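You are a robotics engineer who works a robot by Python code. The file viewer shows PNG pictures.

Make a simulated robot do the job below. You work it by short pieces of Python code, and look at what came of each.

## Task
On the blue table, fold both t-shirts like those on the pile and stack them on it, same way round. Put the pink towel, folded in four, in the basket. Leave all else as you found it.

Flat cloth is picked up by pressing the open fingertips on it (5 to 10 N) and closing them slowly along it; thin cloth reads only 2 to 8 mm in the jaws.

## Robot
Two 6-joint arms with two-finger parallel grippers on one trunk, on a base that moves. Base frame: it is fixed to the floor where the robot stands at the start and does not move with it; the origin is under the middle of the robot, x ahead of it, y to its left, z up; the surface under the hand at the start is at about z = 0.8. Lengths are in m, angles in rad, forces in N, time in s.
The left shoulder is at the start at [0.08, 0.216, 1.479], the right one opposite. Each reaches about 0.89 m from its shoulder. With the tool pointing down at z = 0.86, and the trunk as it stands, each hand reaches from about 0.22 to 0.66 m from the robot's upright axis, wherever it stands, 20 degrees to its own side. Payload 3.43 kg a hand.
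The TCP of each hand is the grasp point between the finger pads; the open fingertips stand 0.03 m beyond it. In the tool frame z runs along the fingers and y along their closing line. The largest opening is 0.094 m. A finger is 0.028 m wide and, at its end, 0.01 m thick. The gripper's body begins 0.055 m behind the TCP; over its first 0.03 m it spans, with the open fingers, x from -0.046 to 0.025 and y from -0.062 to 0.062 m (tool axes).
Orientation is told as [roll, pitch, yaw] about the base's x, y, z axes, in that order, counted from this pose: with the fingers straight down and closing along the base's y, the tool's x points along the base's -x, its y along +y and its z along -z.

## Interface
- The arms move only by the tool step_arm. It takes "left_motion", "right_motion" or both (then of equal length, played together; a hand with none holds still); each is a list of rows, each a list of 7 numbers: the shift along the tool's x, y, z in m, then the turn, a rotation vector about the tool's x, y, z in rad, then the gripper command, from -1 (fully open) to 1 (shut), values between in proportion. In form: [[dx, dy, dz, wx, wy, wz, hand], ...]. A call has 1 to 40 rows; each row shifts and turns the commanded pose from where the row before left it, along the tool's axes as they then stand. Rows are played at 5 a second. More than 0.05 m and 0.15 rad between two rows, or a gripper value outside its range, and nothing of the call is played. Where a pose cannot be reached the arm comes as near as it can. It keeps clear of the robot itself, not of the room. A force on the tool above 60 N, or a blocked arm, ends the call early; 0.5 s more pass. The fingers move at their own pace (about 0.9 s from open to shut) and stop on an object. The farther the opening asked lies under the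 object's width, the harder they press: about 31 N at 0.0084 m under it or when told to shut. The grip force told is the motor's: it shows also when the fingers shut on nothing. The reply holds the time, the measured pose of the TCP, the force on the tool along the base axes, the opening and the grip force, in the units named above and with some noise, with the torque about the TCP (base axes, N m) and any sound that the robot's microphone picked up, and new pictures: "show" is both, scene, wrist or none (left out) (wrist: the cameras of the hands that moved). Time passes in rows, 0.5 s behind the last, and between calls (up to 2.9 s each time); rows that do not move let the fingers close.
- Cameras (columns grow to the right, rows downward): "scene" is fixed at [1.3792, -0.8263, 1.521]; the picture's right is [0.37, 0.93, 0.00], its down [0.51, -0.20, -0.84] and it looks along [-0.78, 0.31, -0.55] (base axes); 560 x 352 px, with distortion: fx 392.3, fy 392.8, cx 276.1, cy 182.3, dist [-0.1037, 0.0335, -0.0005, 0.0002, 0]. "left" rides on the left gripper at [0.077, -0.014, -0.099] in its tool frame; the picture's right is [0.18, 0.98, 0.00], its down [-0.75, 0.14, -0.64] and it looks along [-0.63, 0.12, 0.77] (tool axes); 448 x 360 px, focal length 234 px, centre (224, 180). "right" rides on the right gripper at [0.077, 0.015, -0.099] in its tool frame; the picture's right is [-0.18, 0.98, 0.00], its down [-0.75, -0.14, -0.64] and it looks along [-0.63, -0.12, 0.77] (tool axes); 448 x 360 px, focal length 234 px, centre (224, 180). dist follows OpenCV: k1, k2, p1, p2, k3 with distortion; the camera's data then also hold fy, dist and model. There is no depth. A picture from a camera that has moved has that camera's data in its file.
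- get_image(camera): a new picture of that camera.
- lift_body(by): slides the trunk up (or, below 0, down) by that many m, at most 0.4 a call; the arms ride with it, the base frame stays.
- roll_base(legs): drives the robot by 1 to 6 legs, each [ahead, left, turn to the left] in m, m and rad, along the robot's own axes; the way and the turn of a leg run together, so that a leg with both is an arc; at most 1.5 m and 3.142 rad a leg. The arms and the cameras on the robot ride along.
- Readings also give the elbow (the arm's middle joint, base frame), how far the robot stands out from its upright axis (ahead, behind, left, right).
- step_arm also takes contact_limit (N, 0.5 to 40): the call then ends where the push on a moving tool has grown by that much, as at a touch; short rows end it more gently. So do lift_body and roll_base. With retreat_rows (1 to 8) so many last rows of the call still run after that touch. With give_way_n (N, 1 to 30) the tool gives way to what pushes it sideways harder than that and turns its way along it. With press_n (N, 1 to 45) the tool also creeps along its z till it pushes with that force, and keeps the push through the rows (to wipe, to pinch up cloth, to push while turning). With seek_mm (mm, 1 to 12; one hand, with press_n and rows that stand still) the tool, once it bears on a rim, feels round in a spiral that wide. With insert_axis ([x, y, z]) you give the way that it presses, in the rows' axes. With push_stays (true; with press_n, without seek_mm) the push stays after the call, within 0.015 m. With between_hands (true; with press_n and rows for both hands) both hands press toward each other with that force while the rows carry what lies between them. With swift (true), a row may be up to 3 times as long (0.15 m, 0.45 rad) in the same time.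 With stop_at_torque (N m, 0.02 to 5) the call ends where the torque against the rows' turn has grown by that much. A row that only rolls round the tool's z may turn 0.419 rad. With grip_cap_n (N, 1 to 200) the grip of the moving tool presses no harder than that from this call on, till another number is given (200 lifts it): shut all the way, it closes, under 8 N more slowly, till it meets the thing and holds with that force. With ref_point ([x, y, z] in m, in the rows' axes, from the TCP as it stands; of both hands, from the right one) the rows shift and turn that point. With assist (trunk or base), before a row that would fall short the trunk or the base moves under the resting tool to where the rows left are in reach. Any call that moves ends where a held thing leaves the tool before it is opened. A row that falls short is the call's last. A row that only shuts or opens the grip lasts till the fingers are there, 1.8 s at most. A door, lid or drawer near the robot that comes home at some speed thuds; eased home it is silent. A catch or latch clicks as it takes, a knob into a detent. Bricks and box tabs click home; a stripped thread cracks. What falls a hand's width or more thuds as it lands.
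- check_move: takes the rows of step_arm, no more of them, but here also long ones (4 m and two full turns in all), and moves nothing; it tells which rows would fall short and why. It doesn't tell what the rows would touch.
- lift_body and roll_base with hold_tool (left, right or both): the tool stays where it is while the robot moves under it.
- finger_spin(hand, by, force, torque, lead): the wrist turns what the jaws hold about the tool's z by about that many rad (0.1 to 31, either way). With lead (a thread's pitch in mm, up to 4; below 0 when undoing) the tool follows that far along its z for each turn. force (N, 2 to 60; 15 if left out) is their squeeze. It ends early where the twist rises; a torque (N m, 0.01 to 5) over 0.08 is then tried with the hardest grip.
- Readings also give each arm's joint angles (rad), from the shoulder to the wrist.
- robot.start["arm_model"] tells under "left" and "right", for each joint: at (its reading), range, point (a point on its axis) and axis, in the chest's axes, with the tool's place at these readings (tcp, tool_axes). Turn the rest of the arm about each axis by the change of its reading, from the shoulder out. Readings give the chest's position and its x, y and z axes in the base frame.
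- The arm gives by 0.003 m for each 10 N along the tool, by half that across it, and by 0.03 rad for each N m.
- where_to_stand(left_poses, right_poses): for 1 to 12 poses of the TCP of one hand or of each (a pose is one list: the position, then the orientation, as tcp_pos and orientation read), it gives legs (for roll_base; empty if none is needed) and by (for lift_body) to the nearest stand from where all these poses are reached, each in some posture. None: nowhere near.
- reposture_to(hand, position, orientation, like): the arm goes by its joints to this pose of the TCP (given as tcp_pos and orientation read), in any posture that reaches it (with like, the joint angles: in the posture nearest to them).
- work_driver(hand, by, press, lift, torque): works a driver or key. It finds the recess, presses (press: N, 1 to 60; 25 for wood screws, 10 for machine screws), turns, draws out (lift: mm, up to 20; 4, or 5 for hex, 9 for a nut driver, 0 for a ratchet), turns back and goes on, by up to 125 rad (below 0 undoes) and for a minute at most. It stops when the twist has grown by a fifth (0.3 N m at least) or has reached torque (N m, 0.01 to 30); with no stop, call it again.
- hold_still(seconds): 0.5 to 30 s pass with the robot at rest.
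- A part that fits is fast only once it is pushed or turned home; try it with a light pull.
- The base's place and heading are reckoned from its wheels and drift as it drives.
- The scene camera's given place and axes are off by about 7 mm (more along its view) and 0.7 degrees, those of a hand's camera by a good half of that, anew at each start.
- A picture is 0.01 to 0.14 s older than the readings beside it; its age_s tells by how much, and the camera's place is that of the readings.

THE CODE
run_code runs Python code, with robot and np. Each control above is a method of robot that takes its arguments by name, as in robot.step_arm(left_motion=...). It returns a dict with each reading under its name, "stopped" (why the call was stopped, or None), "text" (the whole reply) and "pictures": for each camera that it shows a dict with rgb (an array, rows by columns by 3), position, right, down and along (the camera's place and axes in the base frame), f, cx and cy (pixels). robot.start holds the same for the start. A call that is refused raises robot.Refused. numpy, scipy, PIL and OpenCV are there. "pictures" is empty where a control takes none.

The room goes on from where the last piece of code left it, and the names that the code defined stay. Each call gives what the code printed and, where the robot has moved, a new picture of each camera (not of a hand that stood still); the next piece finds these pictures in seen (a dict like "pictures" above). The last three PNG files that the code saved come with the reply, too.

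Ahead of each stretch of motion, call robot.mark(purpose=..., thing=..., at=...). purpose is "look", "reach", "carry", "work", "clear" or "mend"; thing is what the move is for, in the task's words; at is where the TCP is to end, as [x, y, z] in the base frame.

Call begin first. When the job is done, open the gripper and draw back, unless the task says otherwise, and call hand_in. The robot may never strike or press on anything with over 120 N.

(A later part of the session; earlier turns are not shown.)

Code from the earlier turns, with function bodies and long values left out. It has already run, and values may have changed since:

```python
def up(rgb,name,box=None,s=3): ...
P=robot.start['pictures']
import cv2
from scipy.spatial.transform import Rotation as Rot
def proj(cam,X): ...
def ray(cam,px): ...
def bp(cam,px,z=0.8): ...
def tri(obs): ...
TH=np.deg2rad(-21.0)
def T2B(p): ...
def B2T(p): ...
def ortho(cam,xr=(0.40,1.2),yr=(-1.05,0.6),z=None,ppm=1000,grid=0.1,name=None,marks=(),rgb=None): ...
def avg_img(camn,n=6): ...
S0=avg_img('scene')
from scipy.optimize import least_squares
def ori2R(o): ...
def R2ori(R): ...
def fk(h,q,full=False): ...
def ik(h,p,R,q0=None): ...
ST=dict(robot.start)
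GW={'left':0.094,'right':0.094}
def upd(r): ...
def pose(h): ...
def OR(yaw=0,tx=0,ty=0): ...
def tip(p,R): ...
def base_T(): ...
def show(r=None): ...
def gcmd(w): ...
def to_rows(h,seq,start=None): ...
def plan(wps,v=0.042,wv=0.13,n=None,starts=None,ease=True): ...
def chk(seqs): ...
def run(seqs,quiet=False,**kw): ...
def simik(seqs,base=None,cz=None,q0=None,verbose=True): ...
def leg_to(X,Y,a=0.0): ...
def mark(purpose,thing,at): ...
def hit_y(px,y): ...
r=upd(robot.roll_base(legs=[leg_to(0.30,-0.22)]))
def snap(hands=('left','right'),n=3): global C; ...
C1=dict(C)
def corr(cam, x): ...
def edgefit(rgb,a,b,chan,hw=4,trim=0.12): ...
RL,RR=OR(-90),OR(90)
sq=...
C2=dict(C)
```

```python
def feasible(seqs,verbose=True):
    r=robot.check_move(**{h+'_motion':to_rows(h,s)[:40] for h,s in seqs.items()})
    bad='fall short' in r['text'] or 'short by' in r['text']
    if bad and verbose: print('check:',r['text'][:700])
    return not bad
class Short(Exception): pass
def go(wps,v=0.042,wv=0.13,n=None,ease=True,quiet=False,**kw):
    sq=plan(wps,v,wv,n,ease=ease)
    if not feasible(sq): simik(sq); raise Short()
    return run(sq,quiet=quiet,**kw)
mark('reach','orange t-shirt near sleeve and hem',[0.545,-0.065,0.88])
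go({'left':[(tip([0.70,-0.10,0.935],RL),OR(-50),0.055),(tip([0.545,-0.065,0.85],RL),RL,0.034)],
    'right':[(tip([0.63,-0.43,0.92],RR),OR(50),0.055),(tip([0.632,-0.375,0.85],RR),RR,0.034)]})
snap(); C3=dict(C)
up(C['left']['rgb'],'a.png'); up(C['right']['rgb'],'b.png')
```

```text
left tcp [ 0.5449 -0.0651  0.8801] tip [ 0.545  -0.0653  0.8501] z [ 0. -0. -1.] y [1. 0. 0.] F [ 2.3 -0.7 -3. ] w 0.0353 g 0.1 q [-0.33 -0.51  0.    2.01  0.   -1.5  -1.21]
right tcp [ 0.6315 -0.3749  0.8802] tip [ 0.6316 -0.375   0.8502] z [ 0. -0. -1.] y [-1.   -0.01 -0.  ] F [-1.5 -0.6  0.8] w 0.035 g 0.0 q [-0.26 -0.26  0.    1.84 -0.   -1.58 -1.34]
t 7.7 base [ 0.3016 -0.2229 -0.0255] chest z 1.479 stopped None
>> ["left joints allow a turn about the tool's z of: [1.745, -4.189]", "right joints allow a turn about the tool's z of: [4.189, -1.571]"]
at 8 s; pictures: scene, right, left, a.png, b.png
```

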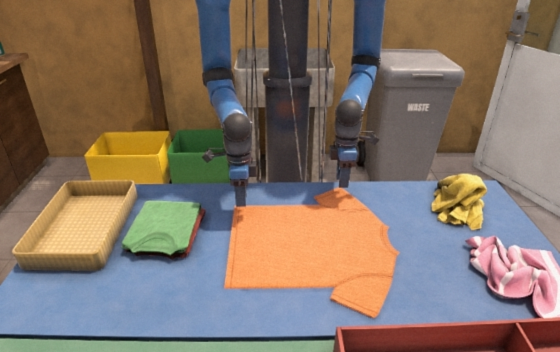

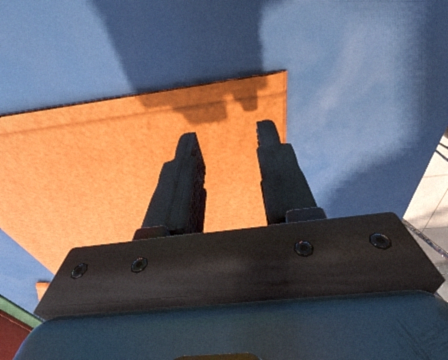

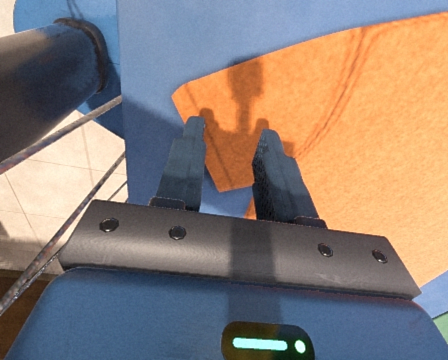

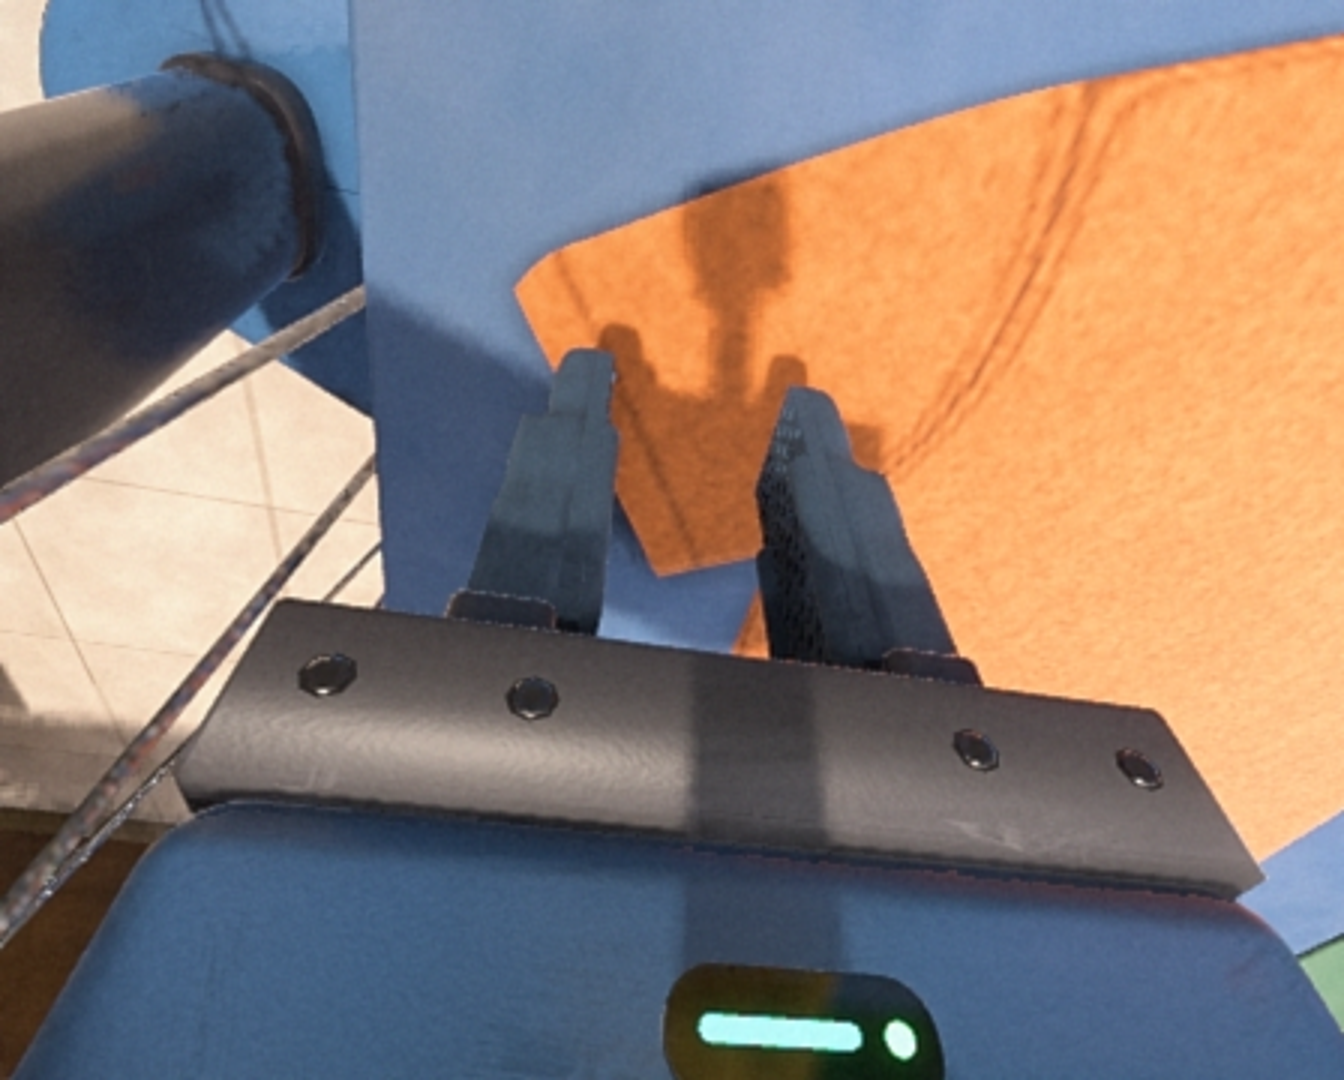

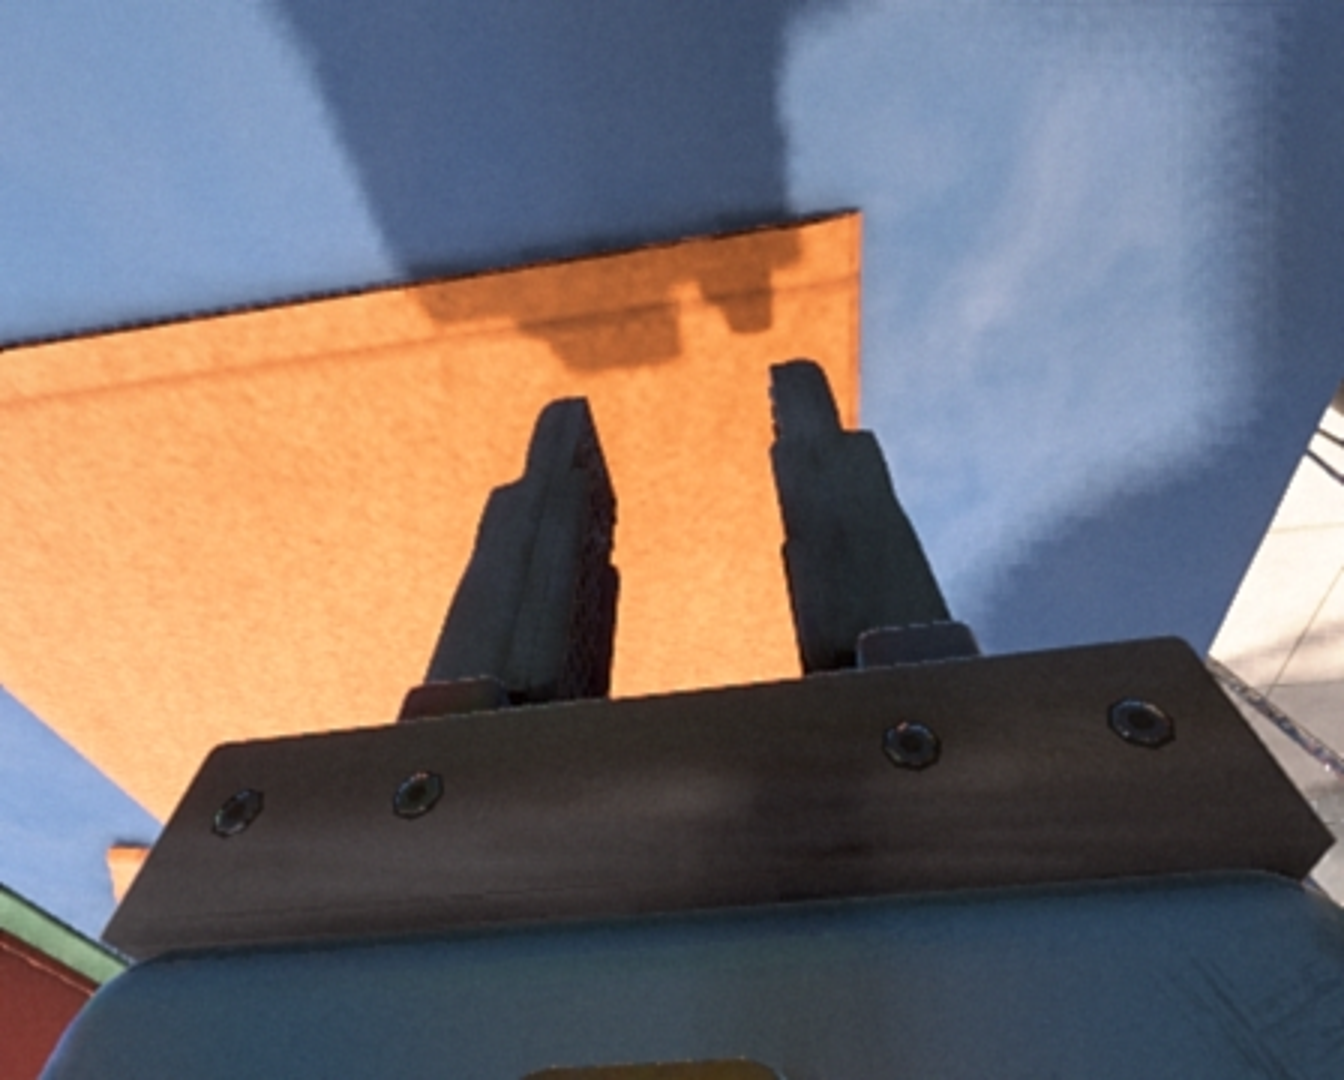

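```python
def s7(x,y): return (215+x/7,175+y/7)
def d3(x,y,s=3): return (x/s,y/s)
V={'S':(S0,'scene',0),'PL':(P['left'],'left',0),'PR':(P['right'],'right',0),'1L':(C1['left'],'left',1),'1R':(C1['right'],'right',1),'2L':(C2['left'],'left',1),'2R':(C2['right'],'right',1),'3L':(C3['left'],'left',1),'3R':(C3['right'],'right',1)}
OBS={'HN':{'S':s7(135,214),'PR':d3(179,467),'2R':d3(1012,74),'3R':d3(860,210)},
'HF':{'S':s7(64,797),'1L':d3(142,222,3.5),'2L':d3(168,328)},
'SNt':{'S':s7(866,84),'PR':d3(884,417),'3L':d3(514,289)},
'SNb':{'S':s7(692,156),'PR':d3(676,488),'3L':d3(660,576)},
'AN':{'S':s7(730,208),'PR':d3(692,542)},
'SFb':{'S':s7(805,862),'1L':d3(734,415,3.5),'2L':d3(638,408),'3R':d3(108,846)},
'SFt':{'S':s7(1117,1003),'1L':d3(892,546,3.5),'2L':d3(787,493)},
'AF':{'S':s7(833,788),'1L':d3(779,346,3.5),'2L':d3(665,350)},
'NF':{'S':s7(1296,541),'PL':d3(79,444),'1L':d3(1322,148,3.5),'2L':d3(1105,120)},
'NN':{'S':s7(1221,364),'PL':d3(95,294)},
'ShF':{'S':s7(1243,712),'1L':d3(1122,345,3.5),'2L':d3(953,308)},
'ShN':{'S':s7(1075,243),'3L':d3(1092,82),'PR':d3(926,611)},
'TC':{'S':(497.5,181),'PL':d3(1052,340)},
'g1':{'S':(146.5,201),'1R':(107.3,75),'2R':d3(233,155)},
'g2':{'S':(200.6,203.5),'1R':(268,55),'2R':d3(742,203)},
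'g3':{'S':(187.9,246.9),'1R':(271,193),'2R':d3(702,600)},
'g5':{'S':(170.8,255),'1R':(247.3,203),'2R':d3(628,619)}}
names=list(OBS)
def unpack(x): return {'scene':x[0:6],'left':x[6:12],'right':x[12:18]},x[18:21],x[21],x[22:].reshape(-1,3)
def odo(X,o):  # world of the first stand -> present odometry frame
    c=T2B([0.3,-0.22,0]); return Rot.from_euler('z',o[2]).as_matrix()@(X-c)+c+[o[0],o[1],0]
def res(x):
    cx,o,z,Xs=unpack(x); r=[]
    for n,X in zip(names,Xs):
        for v,px in OBS[n].items():
            cam,k,st=V[v]; r+=list((proj(corr(cam,cx[k]),X if st else odo(X,o))[0]-px)/(1.5 if n[0]=='g' else 0.7))
        if n[0]!='g': r.append((X[2]-(z-0.003 if n=='TC' else z))/0.0015)
    r+=list(cx['scene']/[.005,.005,.01,.009,.009,.009])+list(cx['left']/[.003,.003,.003,.005,.005,.005])+list(cx['right']/[.003,.003,.003,.005,.005,.005])+list(o/[.006,.006,.012])
    return np.array(r)
x0=np.r_[np.zeros(21),0.797,np.concatenate([bp(S0,OBS[n]['S'],0.82 if n[0]=='g' else .797) for n in names])]
sol=least_squares(res,x0,loss='soft_l1'); CX,o,z,Xs=unpack(sol.x)
print('rms',np.sqrt(np.mean(sol.fun**2)),'z',z,'odo',o.round(4)); print({k:v.round(4) for k,v in CX.items()})
PT={n:B2T(X) for n,X in zip(names,Xs)}
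for n in names: print(n,PT[n].round(4))
def shiftcam(cam,o,c=None):  # express a first-stand camera in the present frame
    c=T2B([0.3,-0.22,0]) if c is None else c; Rz=Rot.from_euler('z',-o[2]).as_matrix(); k=dict(cam)
    k['position']=Rz@(cam['position']-c-[o[0],o[1],0])+c
    for a in('right','down','along'): k[a]=Rz@cam[a]
    return k
SC=shiftcam(corr(S0,CX['scene']),o)
def fix(c,k):
    if k=='scene':
        d=dict(SC); d['rgb']=c['rgb']; return d
    return corr(c,CX[k])
def snap(hands=('left','right'),n=3):
    global C
    C={c:fix(avg_img(c,n if c=='scene' else 2),c) for c in ('scene',)+tuple(hands)}
    return C
ZT=float(z)
ortho(SC,name='a.png',marks=list(PT.values()))
```

```text
rms 0.47943660020613293 z 0.8032911693157602 odo [ 0.0005 -0.0018  0.0215]
{'scene': array([ 0.0027, -0.001 ,  0.0175,  0.0095, -0.005 ,  0.0036]), 'left': array([-0.0021,  0.0029, -0.002 , -0.0015,  0.0005, -0.0049]), 'right': array([-0.0029, -0.0018,  0.0025,  0.003 , -0.0016, -0.0049])}
HN [ 0.5866 -0.4013  0.8031]
HF [ 0.9211 -0.4072  0.8025]
SNt [ 0.5018 -0.0627  0.8031]
SNb [ 0.5569 -0.1534  0.8046]
AN [ 0.5928 -0.1388  0.803 ]
SFb [ 0.9637 -0.1609  0.8038]
SFt [ 1.0227 -0.0697  0.8033]
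AF [ 0.9286 -0.1455  0.803 ]
NF [0.8186 0.0454 0.8041]
NN [0.7115 0.048  0.8033]
ShF [0.9029 0.0027 0.8037]
ShN [0.6222 0.0067 0.8029]
TC [0.478  0.495  0.7997]
g1 [ 0.6012 -0.6634  0.836 ]
g2 [ 0.618  -0.496   0.8351]
g3 [ 0.8082 -0.5077  0.8349]
g5 [ 0.8296 -0.5474  0.8277]
at 8 s; pictures: a.png
```

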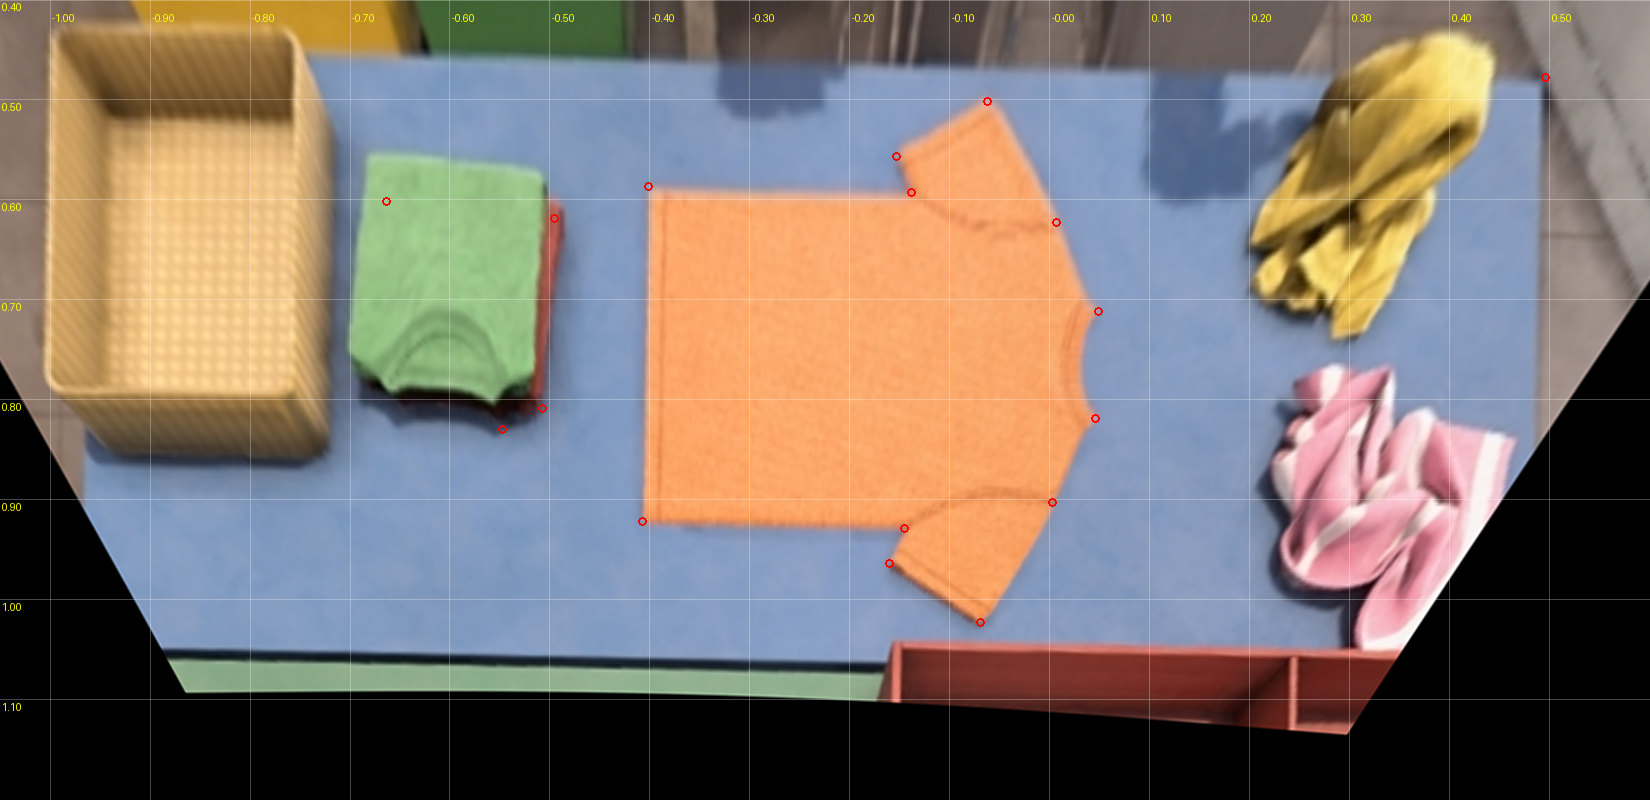

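```python
PB={n:T2B(p) for n,p in PT.items()}
TH=TH-0.0225; RT=Rot.from_euler('z',TH).as_matrix()
PT={n:B2T(p) for n,p in PB.items()}
for n in names: print(n,PT[n].round(4))
def pinch(spec,f=8,nclose=8,nstill=4,quiet=False):
    """spec: {hand: shift (table axes) made while closing}"""
    sq={}
    for h,sh in spec.items():
        p,R=pose(h); w0=GW[h]; sh=np.asarray(sh,float)
        s=[(p,R,w0)]*nstill
        for i in range(1,nclose+3):
            a=min(1,i/nclose); b=float(np.clip((i-0.7)/nclose,0,1))
            s.append((p+b*sh,R,w0*(1-a)))
        sq[h]=s
    return run(sq,press_n=f,quiet=quiet)
gl=np.array([PT['SNt'][0]+0.037,PT['SNt'][1]-0.007,0.808]); gr=np.array([PT['HN'][0]+0.029,PT['HN'][1]+0.022,0.808])
mark('reach','orange t-shirt near sleeve and hem',gl+[0,0,.025])
go({'left':[(tip(gl+[0,0,.012],RL),RL,None),(tip(gl,RL),RL,None)],'right':[(tip(gr+[0,0,.012],RR),RR,None),(tip(gr,RR),RR,None)]},v=0.025)
r=pinch({'left':[0.015,0,0],'right':[0.015,0,0]})
snap(); up(C['left']['rgb'],'a.png'); up(C['right']['rgb'],'b.png')
```

```text
HN [ 0.5955 -0.388   0.8031]
HF [ 0.93   -0.3864  0.8025]
SNt [ 0.5031 -0.0514  0.8031]
SNb [ 0.5602 -0.1408  0.8046]
AN [ 0.5958 -0.1255  0.803 ]
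SFb [ 0.967  -0.1392  0.8038]
SFt [ 1.024  -0.0466  0.8033]
AF [ 0.9316 -0.1246  0.803 ]
NF [0.8174 0.0638 0.8041]
NN [0.7102 0.064  0.8033]
ShF [0.9026 0.023  0.8037]
ShN [0.6219 0.0207 0.8029]
TC [0.4667 0.5057 0.7997]
g1 [ 0.6159 -0.6497  0.836 ]
g2 [ 0.629  -0.482   0.8351]
g3 [ 0.8194 -0.4894  0.8349]
g5 [ 0.8417 -0.5286  0.8277]
left tcp [ 0.5402 -0.0589  0.8378] tip [ 0.5402 -0.0588  0.8078] z [-0.  0. -1.] y [1. 0. 0.] F [ 2.5 -1.1 -2.5] w 0.0353 g 0.1 q [-0.39 -0.49  0.    1.86 -0.   -1.37 -1.18]
right tcp [ 0.6243 -0.3654  0.8383] tip [ 0.6244 -0.3653  0.8083] z [ 0.  0. -1.] y [-1.  0. -0.] F [-0.6  0.1  0.1] w 0.035 g 0.1 q [-0.26 -0.28  0.    1.72  0.   -1.44 -1.31]
t 9.0 base [ 0.3066 -0.2161 -0.003 ] chest z 1.479 stopped None
>> ["left joints allow a turn about the tool's z of: [1.745, -4.189]", "right joints allow a turn about the tool's z of: [4.189, -1.571]"]
left tcp [ 0.5541 -0.059   0.8326] tip [ 0.5541 -0.059   0.8026] z [ 0.  0. -1.] y [ 1. -0.  0.] F [-0.3 -0.7  5.7] w 0.0043 g 10.5 q [-0.35 -0.45  0.    1.82  0.   -1.37 -1.22]
right tcp [ 0.6382 -0.3652  0.8327] tip [ 0.6382 -0.365   0.8027] z [ 0.    0.01 -1.  ] y [-1.  0.  0.] F [-2.7 -0.7  8.7] w 0.004 g 30.9 q [-0.24 -0.23  0.    1.66  0.01 -1.43 -1.33]
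t 12.5 base [ 0.3066 -0.2161 -0.003 ] chest z 1.479 stopped None
>> ["left joints allow a turn about the tool's z of: [1.745, -4.189]", "right joints allow a turn about the tool's z of: [4.189, -1.571]"]
at 13 s; pictures: scene, right, left, a.png, b.png
```

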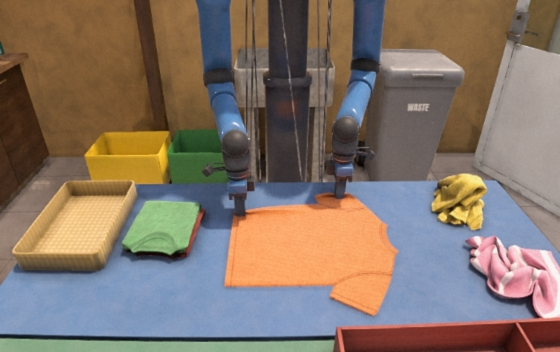

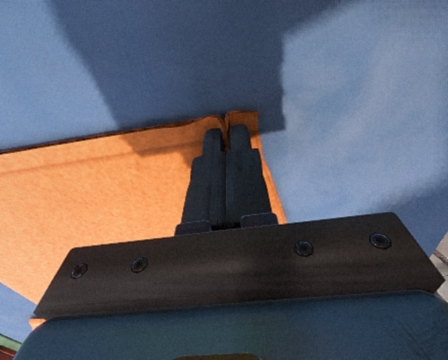

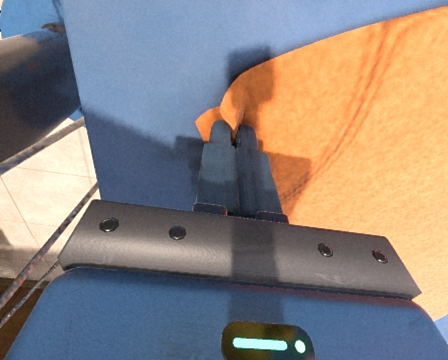

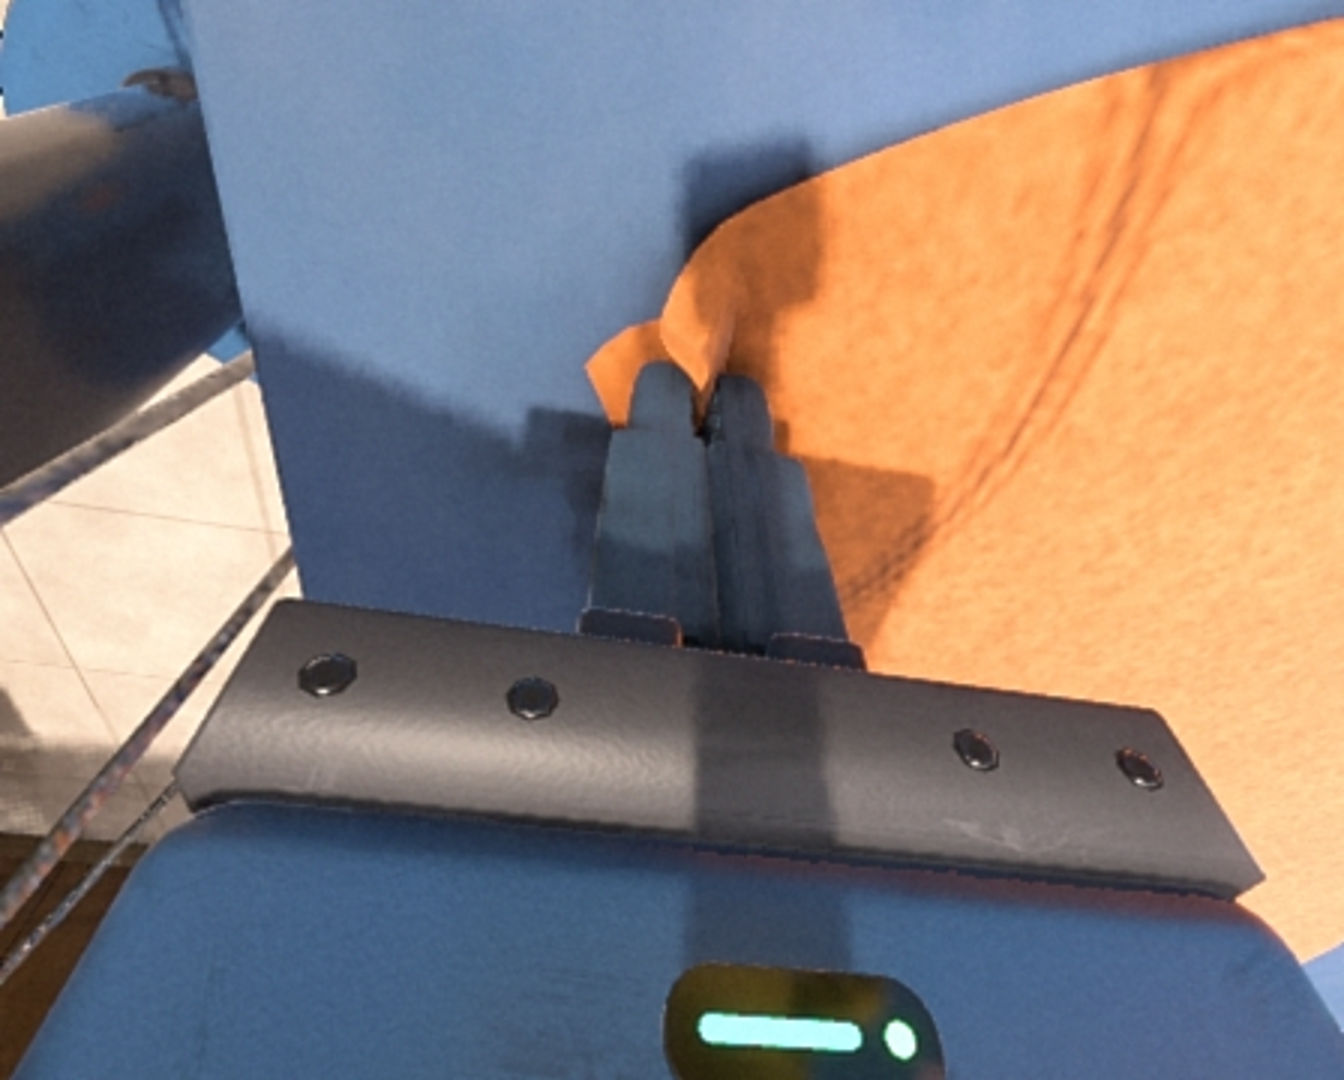

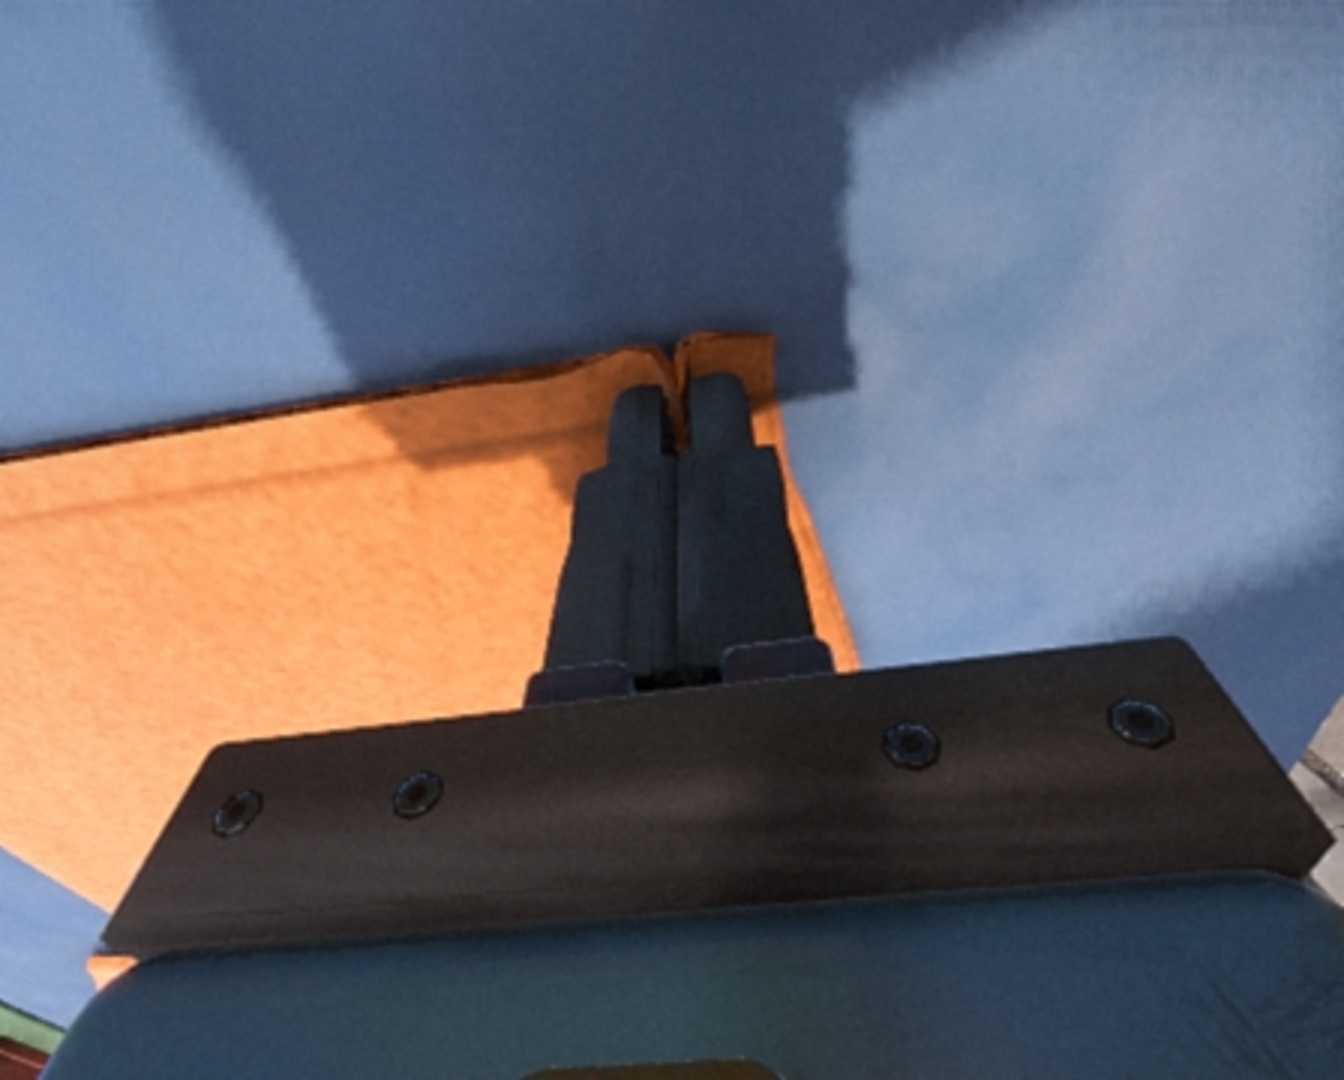

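```python
ZT=0.803
ortho(C['scene'],name='a.png',xr=(0.44,1.08),yr=(-0.5,0.15),ppm=1800,grid=0.05,marks=list(PT.values()))
r=upd(robot.get_image(camera='left')); print(r['text'][:400])
```

```text
taken
at 13 s; pictures: a.png
```

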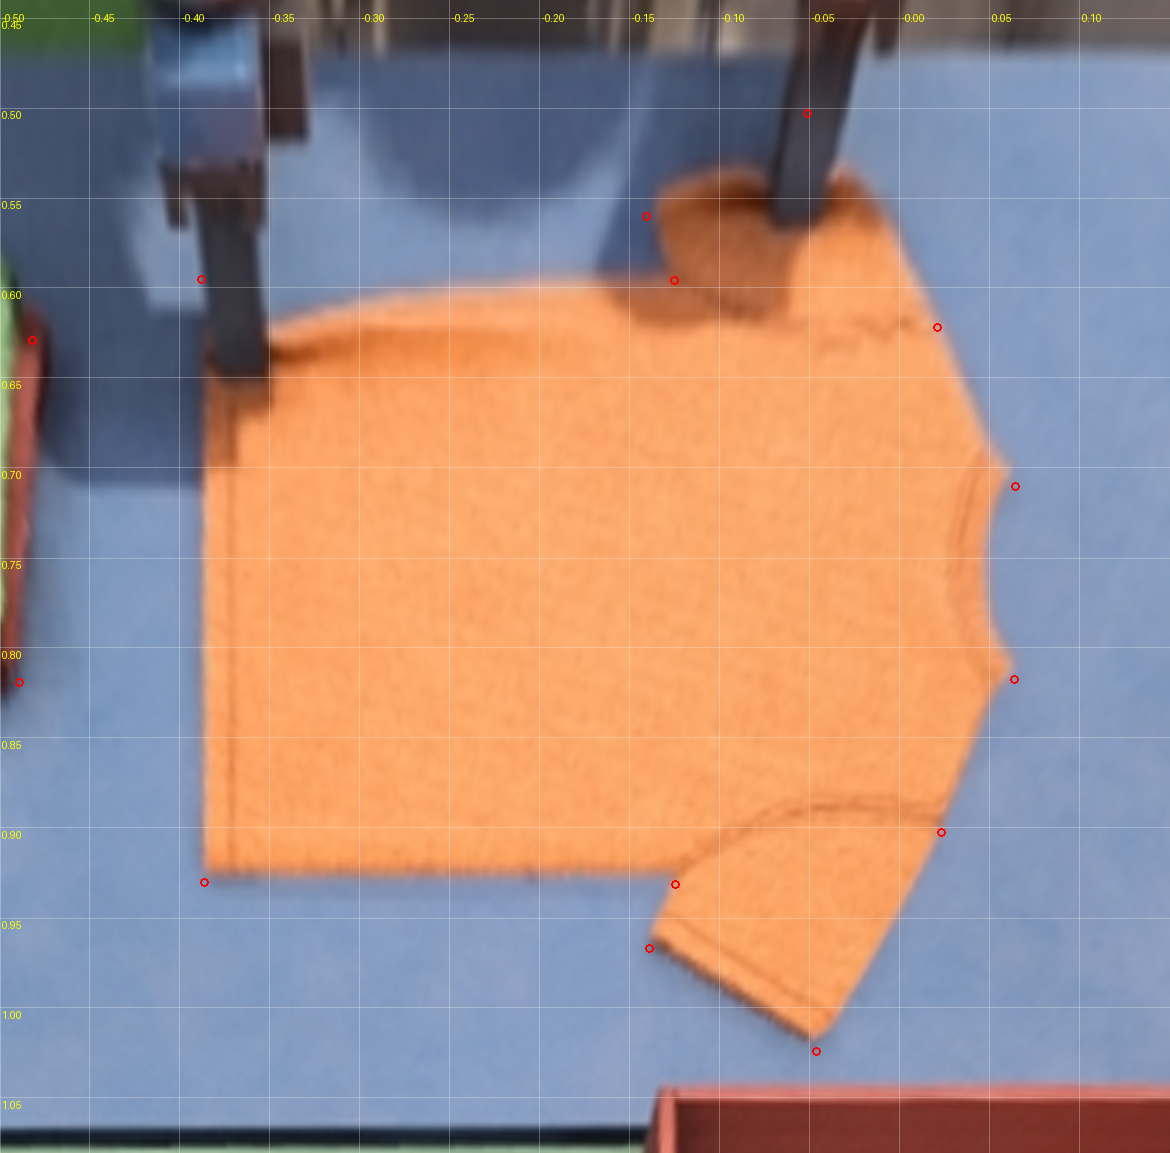

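```python
def tipp(h):
    p,R=pose(h); return p+0.03*R[:,2]
def arc(a,b,hgt,yaw0,yaw1,t0,t1,K=6,w=0.0,ty0=0,ty1=0):
    a=np.asarray(a,float); b=np.asarray(b,float); out=[]
    for i in range(1,K+1):
        s=i/K; u=(1-np.cos(np.pi*s))/2; p=a+(b-a)*u; p[2]+=hgt*np.sin(np.pi*s)
        R=OR(yaw0+(yaw1-yaw0)*u,t0+(t1-t0)*u,ty0+(ty1-ty0)*u); out.append((tip(p,R),R,w))
    return out
a,b=tipp('left'),tipp('right')
wl=arc(a,[0.787,a[1],0.822],0.088,-90,-90,0,-20); wr=arc(b,[0.705,b[1],0.820],0.028,90,90,0,-28)
mark('work','orange t-shirt: fold near side',wl[-1][0])
go({'left':wl,'right':wr},v=0.03)
snap(); up(C['left']['rgb'],'a.png'); up(C['right']['rgb'],'b.png')
ortho(C['scene'],name='c.png',xr=(0.44,1.08),yr=(-0.5,0.15),ppm=1800,grid=0.05)
```

```text
left tcp [ 0.7994 -0.0586  0.8467] tip [ 0.789  -0.0583  0.8185] z [-0.34  0.01 -0.94] y [ 0.94  0.   -0.34] F [ 1.  -0.3 -1.8] w 0.004 g 9.3 q [-0.13  0.47  0.    0.79  0.04 -1.61 -1.44]
right tcp [ 0.7207 -0.3653  0.8435] tip [ 0.7066 -0.3651  0.817 ] z [-0.47  0.   -0.88] y [-0.88  0.    0.47] F [-1.   0.3  0.2] w 0.004 g 30.8 q [-0.14  0.28  0.    1.03  0.07 -1.79 -1.43]
t 15.6 base [ 0.3066 -0.2161 -0.003 ] chest z 1.479 stopped None
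>> ["left joints allow a turn about the tool's z of: [1.571, -4.363]", "right joints allow a turn about the tool's z of: [4.363, -1.571]"]
at 17 s; pictures: scene, right, left, a.png, b.png, c.png
```

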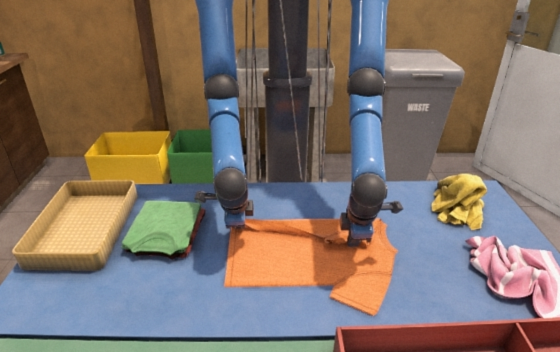

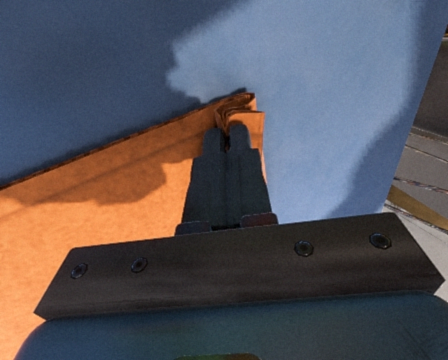

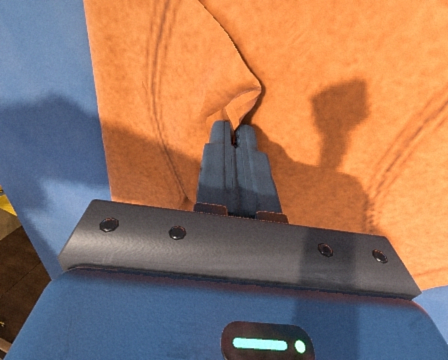

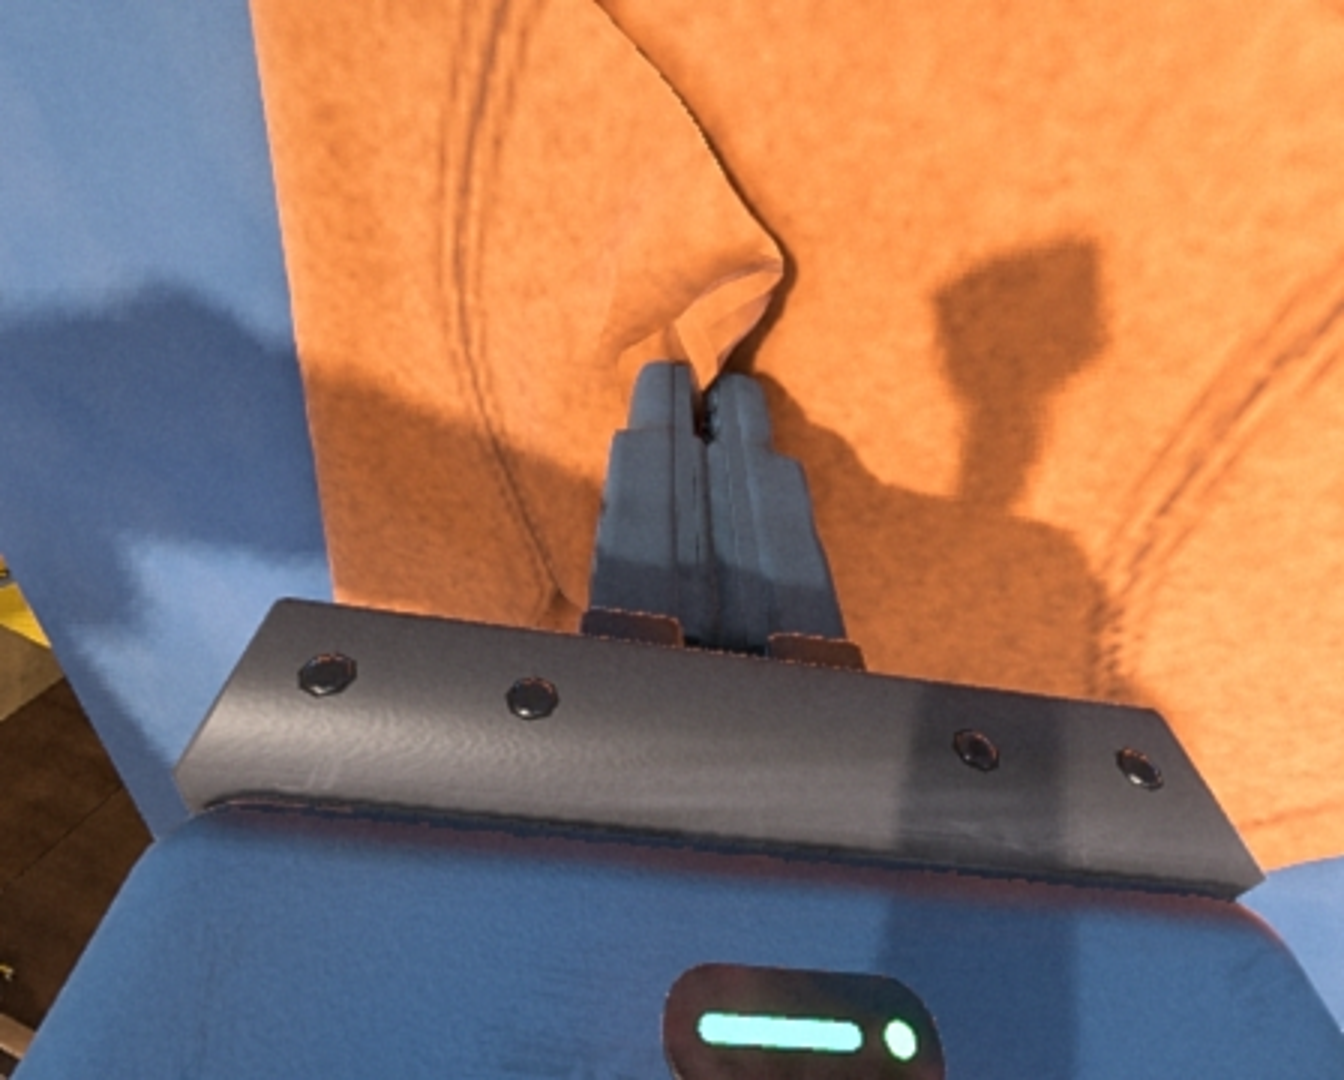

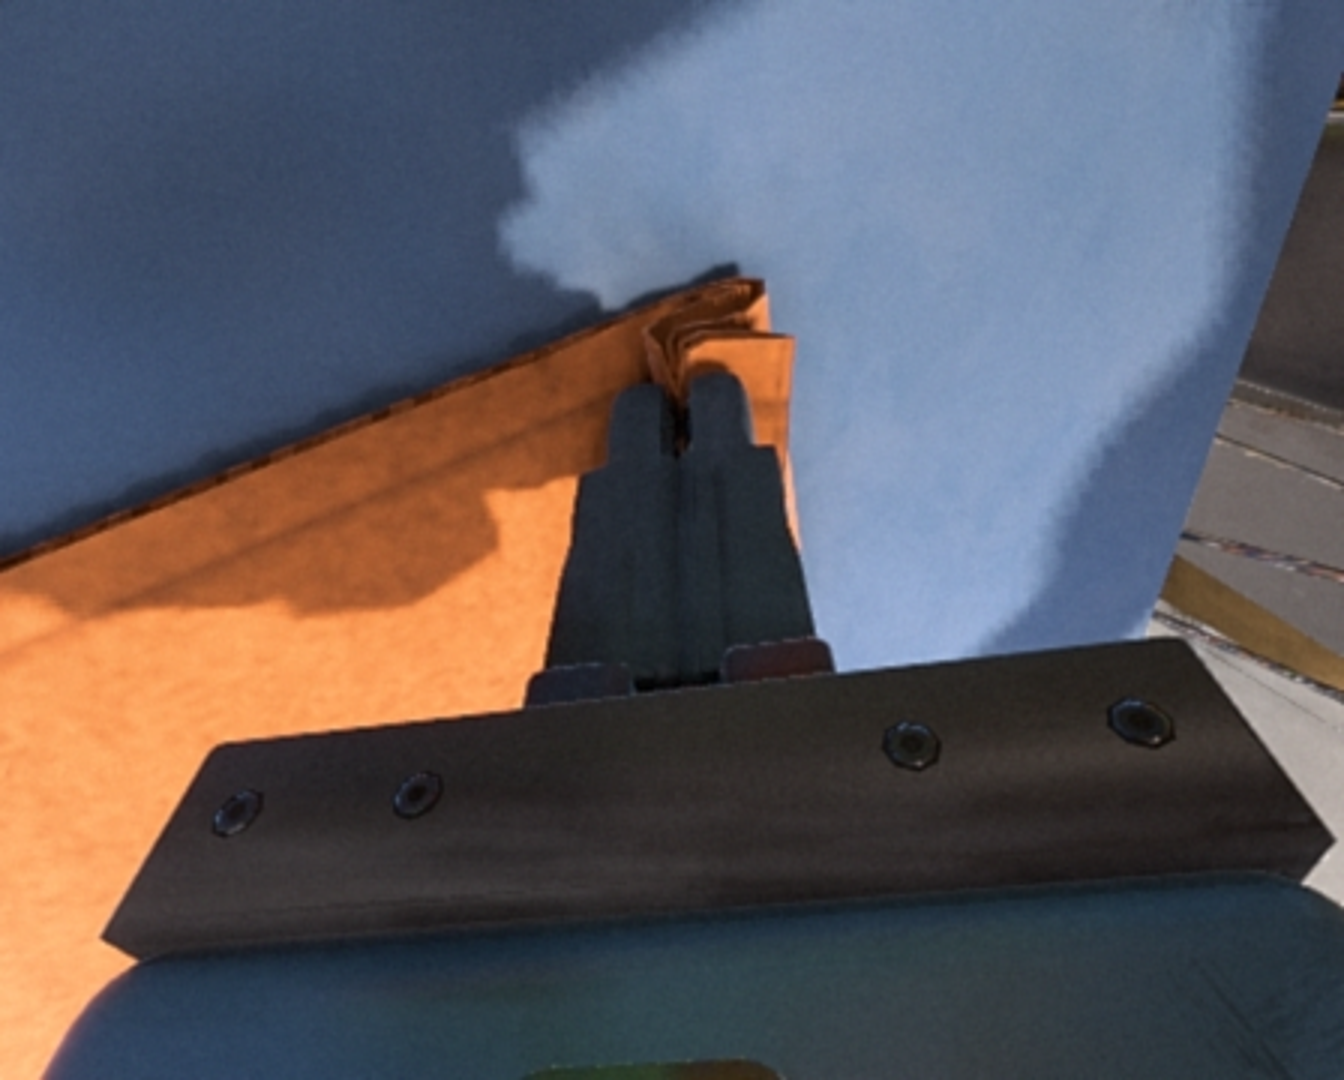

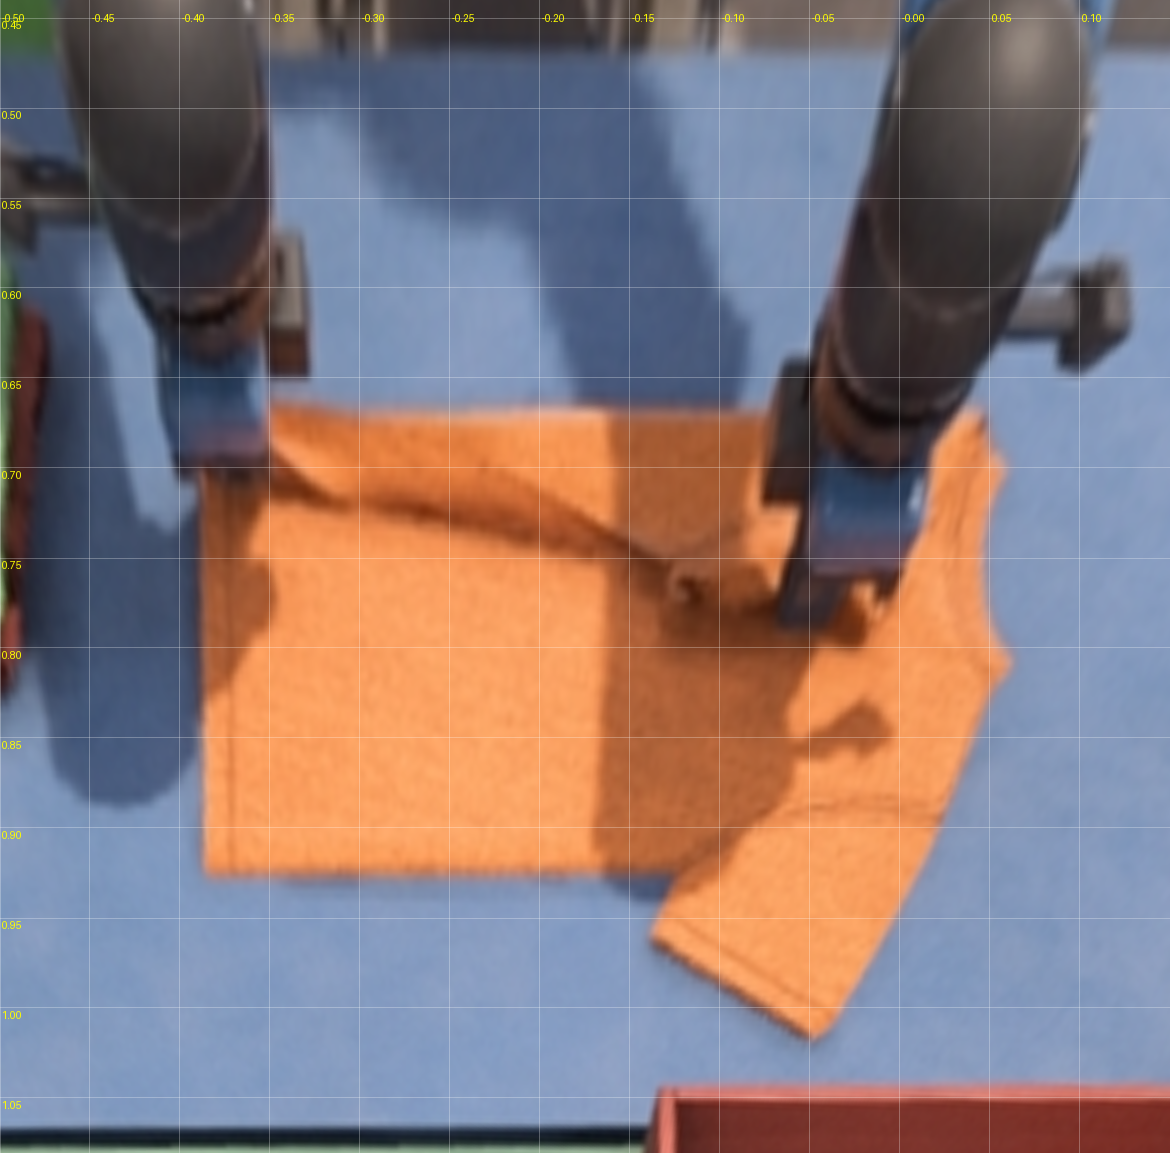

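```python
pl,Rl=pose('left'); pr,Rr=pose('right')
mark('clear','orange t-shirt',pl+[0.01,0,0.016])
go({'left':[(pl+[0.002,0,0.006],Rl,0.02),(pl+[0.008,0,0.016],Rl,0.04)],'right':[(pr+[0.002,0,0.006],Rr,0.02),(pr+[0.008,0,0.018],Rr,0.04)]},n=4)
snap(); up(C['left']['rgb'],'a.png'); up(C['right']['rgb'],'b.png')
ortho(C['scene'],name='c.png',xr=(0.44,1.08),yr=(-0.5,0.15),ppm=1800,grid=0.05)
```

```text
left tcp [ 0.8067 -0.0585  0.8629] tip [ 0.7964 -0.0584  0.8347] z [-0.34  0.   -0.94] y [ 0.94  0.   -0.34] F [-0.1 -0.  -1.7] w 0.0399 g 0.0 q [-0.13  0.47  0.    0.85  0.04 -1.66 -1.44]
right tcp [ 0.7283 -0.3651  0.8617] tip [ 0.7143 -0.3651  0.8352] z [-0.47  0.   -0.88] y [-0.88  0.    0.47] F [-0.   0.6 -0.7] w 0.0396 g 0.0 q [-0.14  0.29  0.    1.09  0.07 -1.85 -1.42]
t 18.0 base [ 0.3066 -0.2161 -0.003 ] chest z 1.479 stopped None
>> ["left joints allow a turn about the tool's z of: [1.571, -4.363]", "right joints allow a turn about the tool's z of: [4.363, -1.571]"]
at 18 s; pictures: scene, right, left, a.png, b.png, c.png
```

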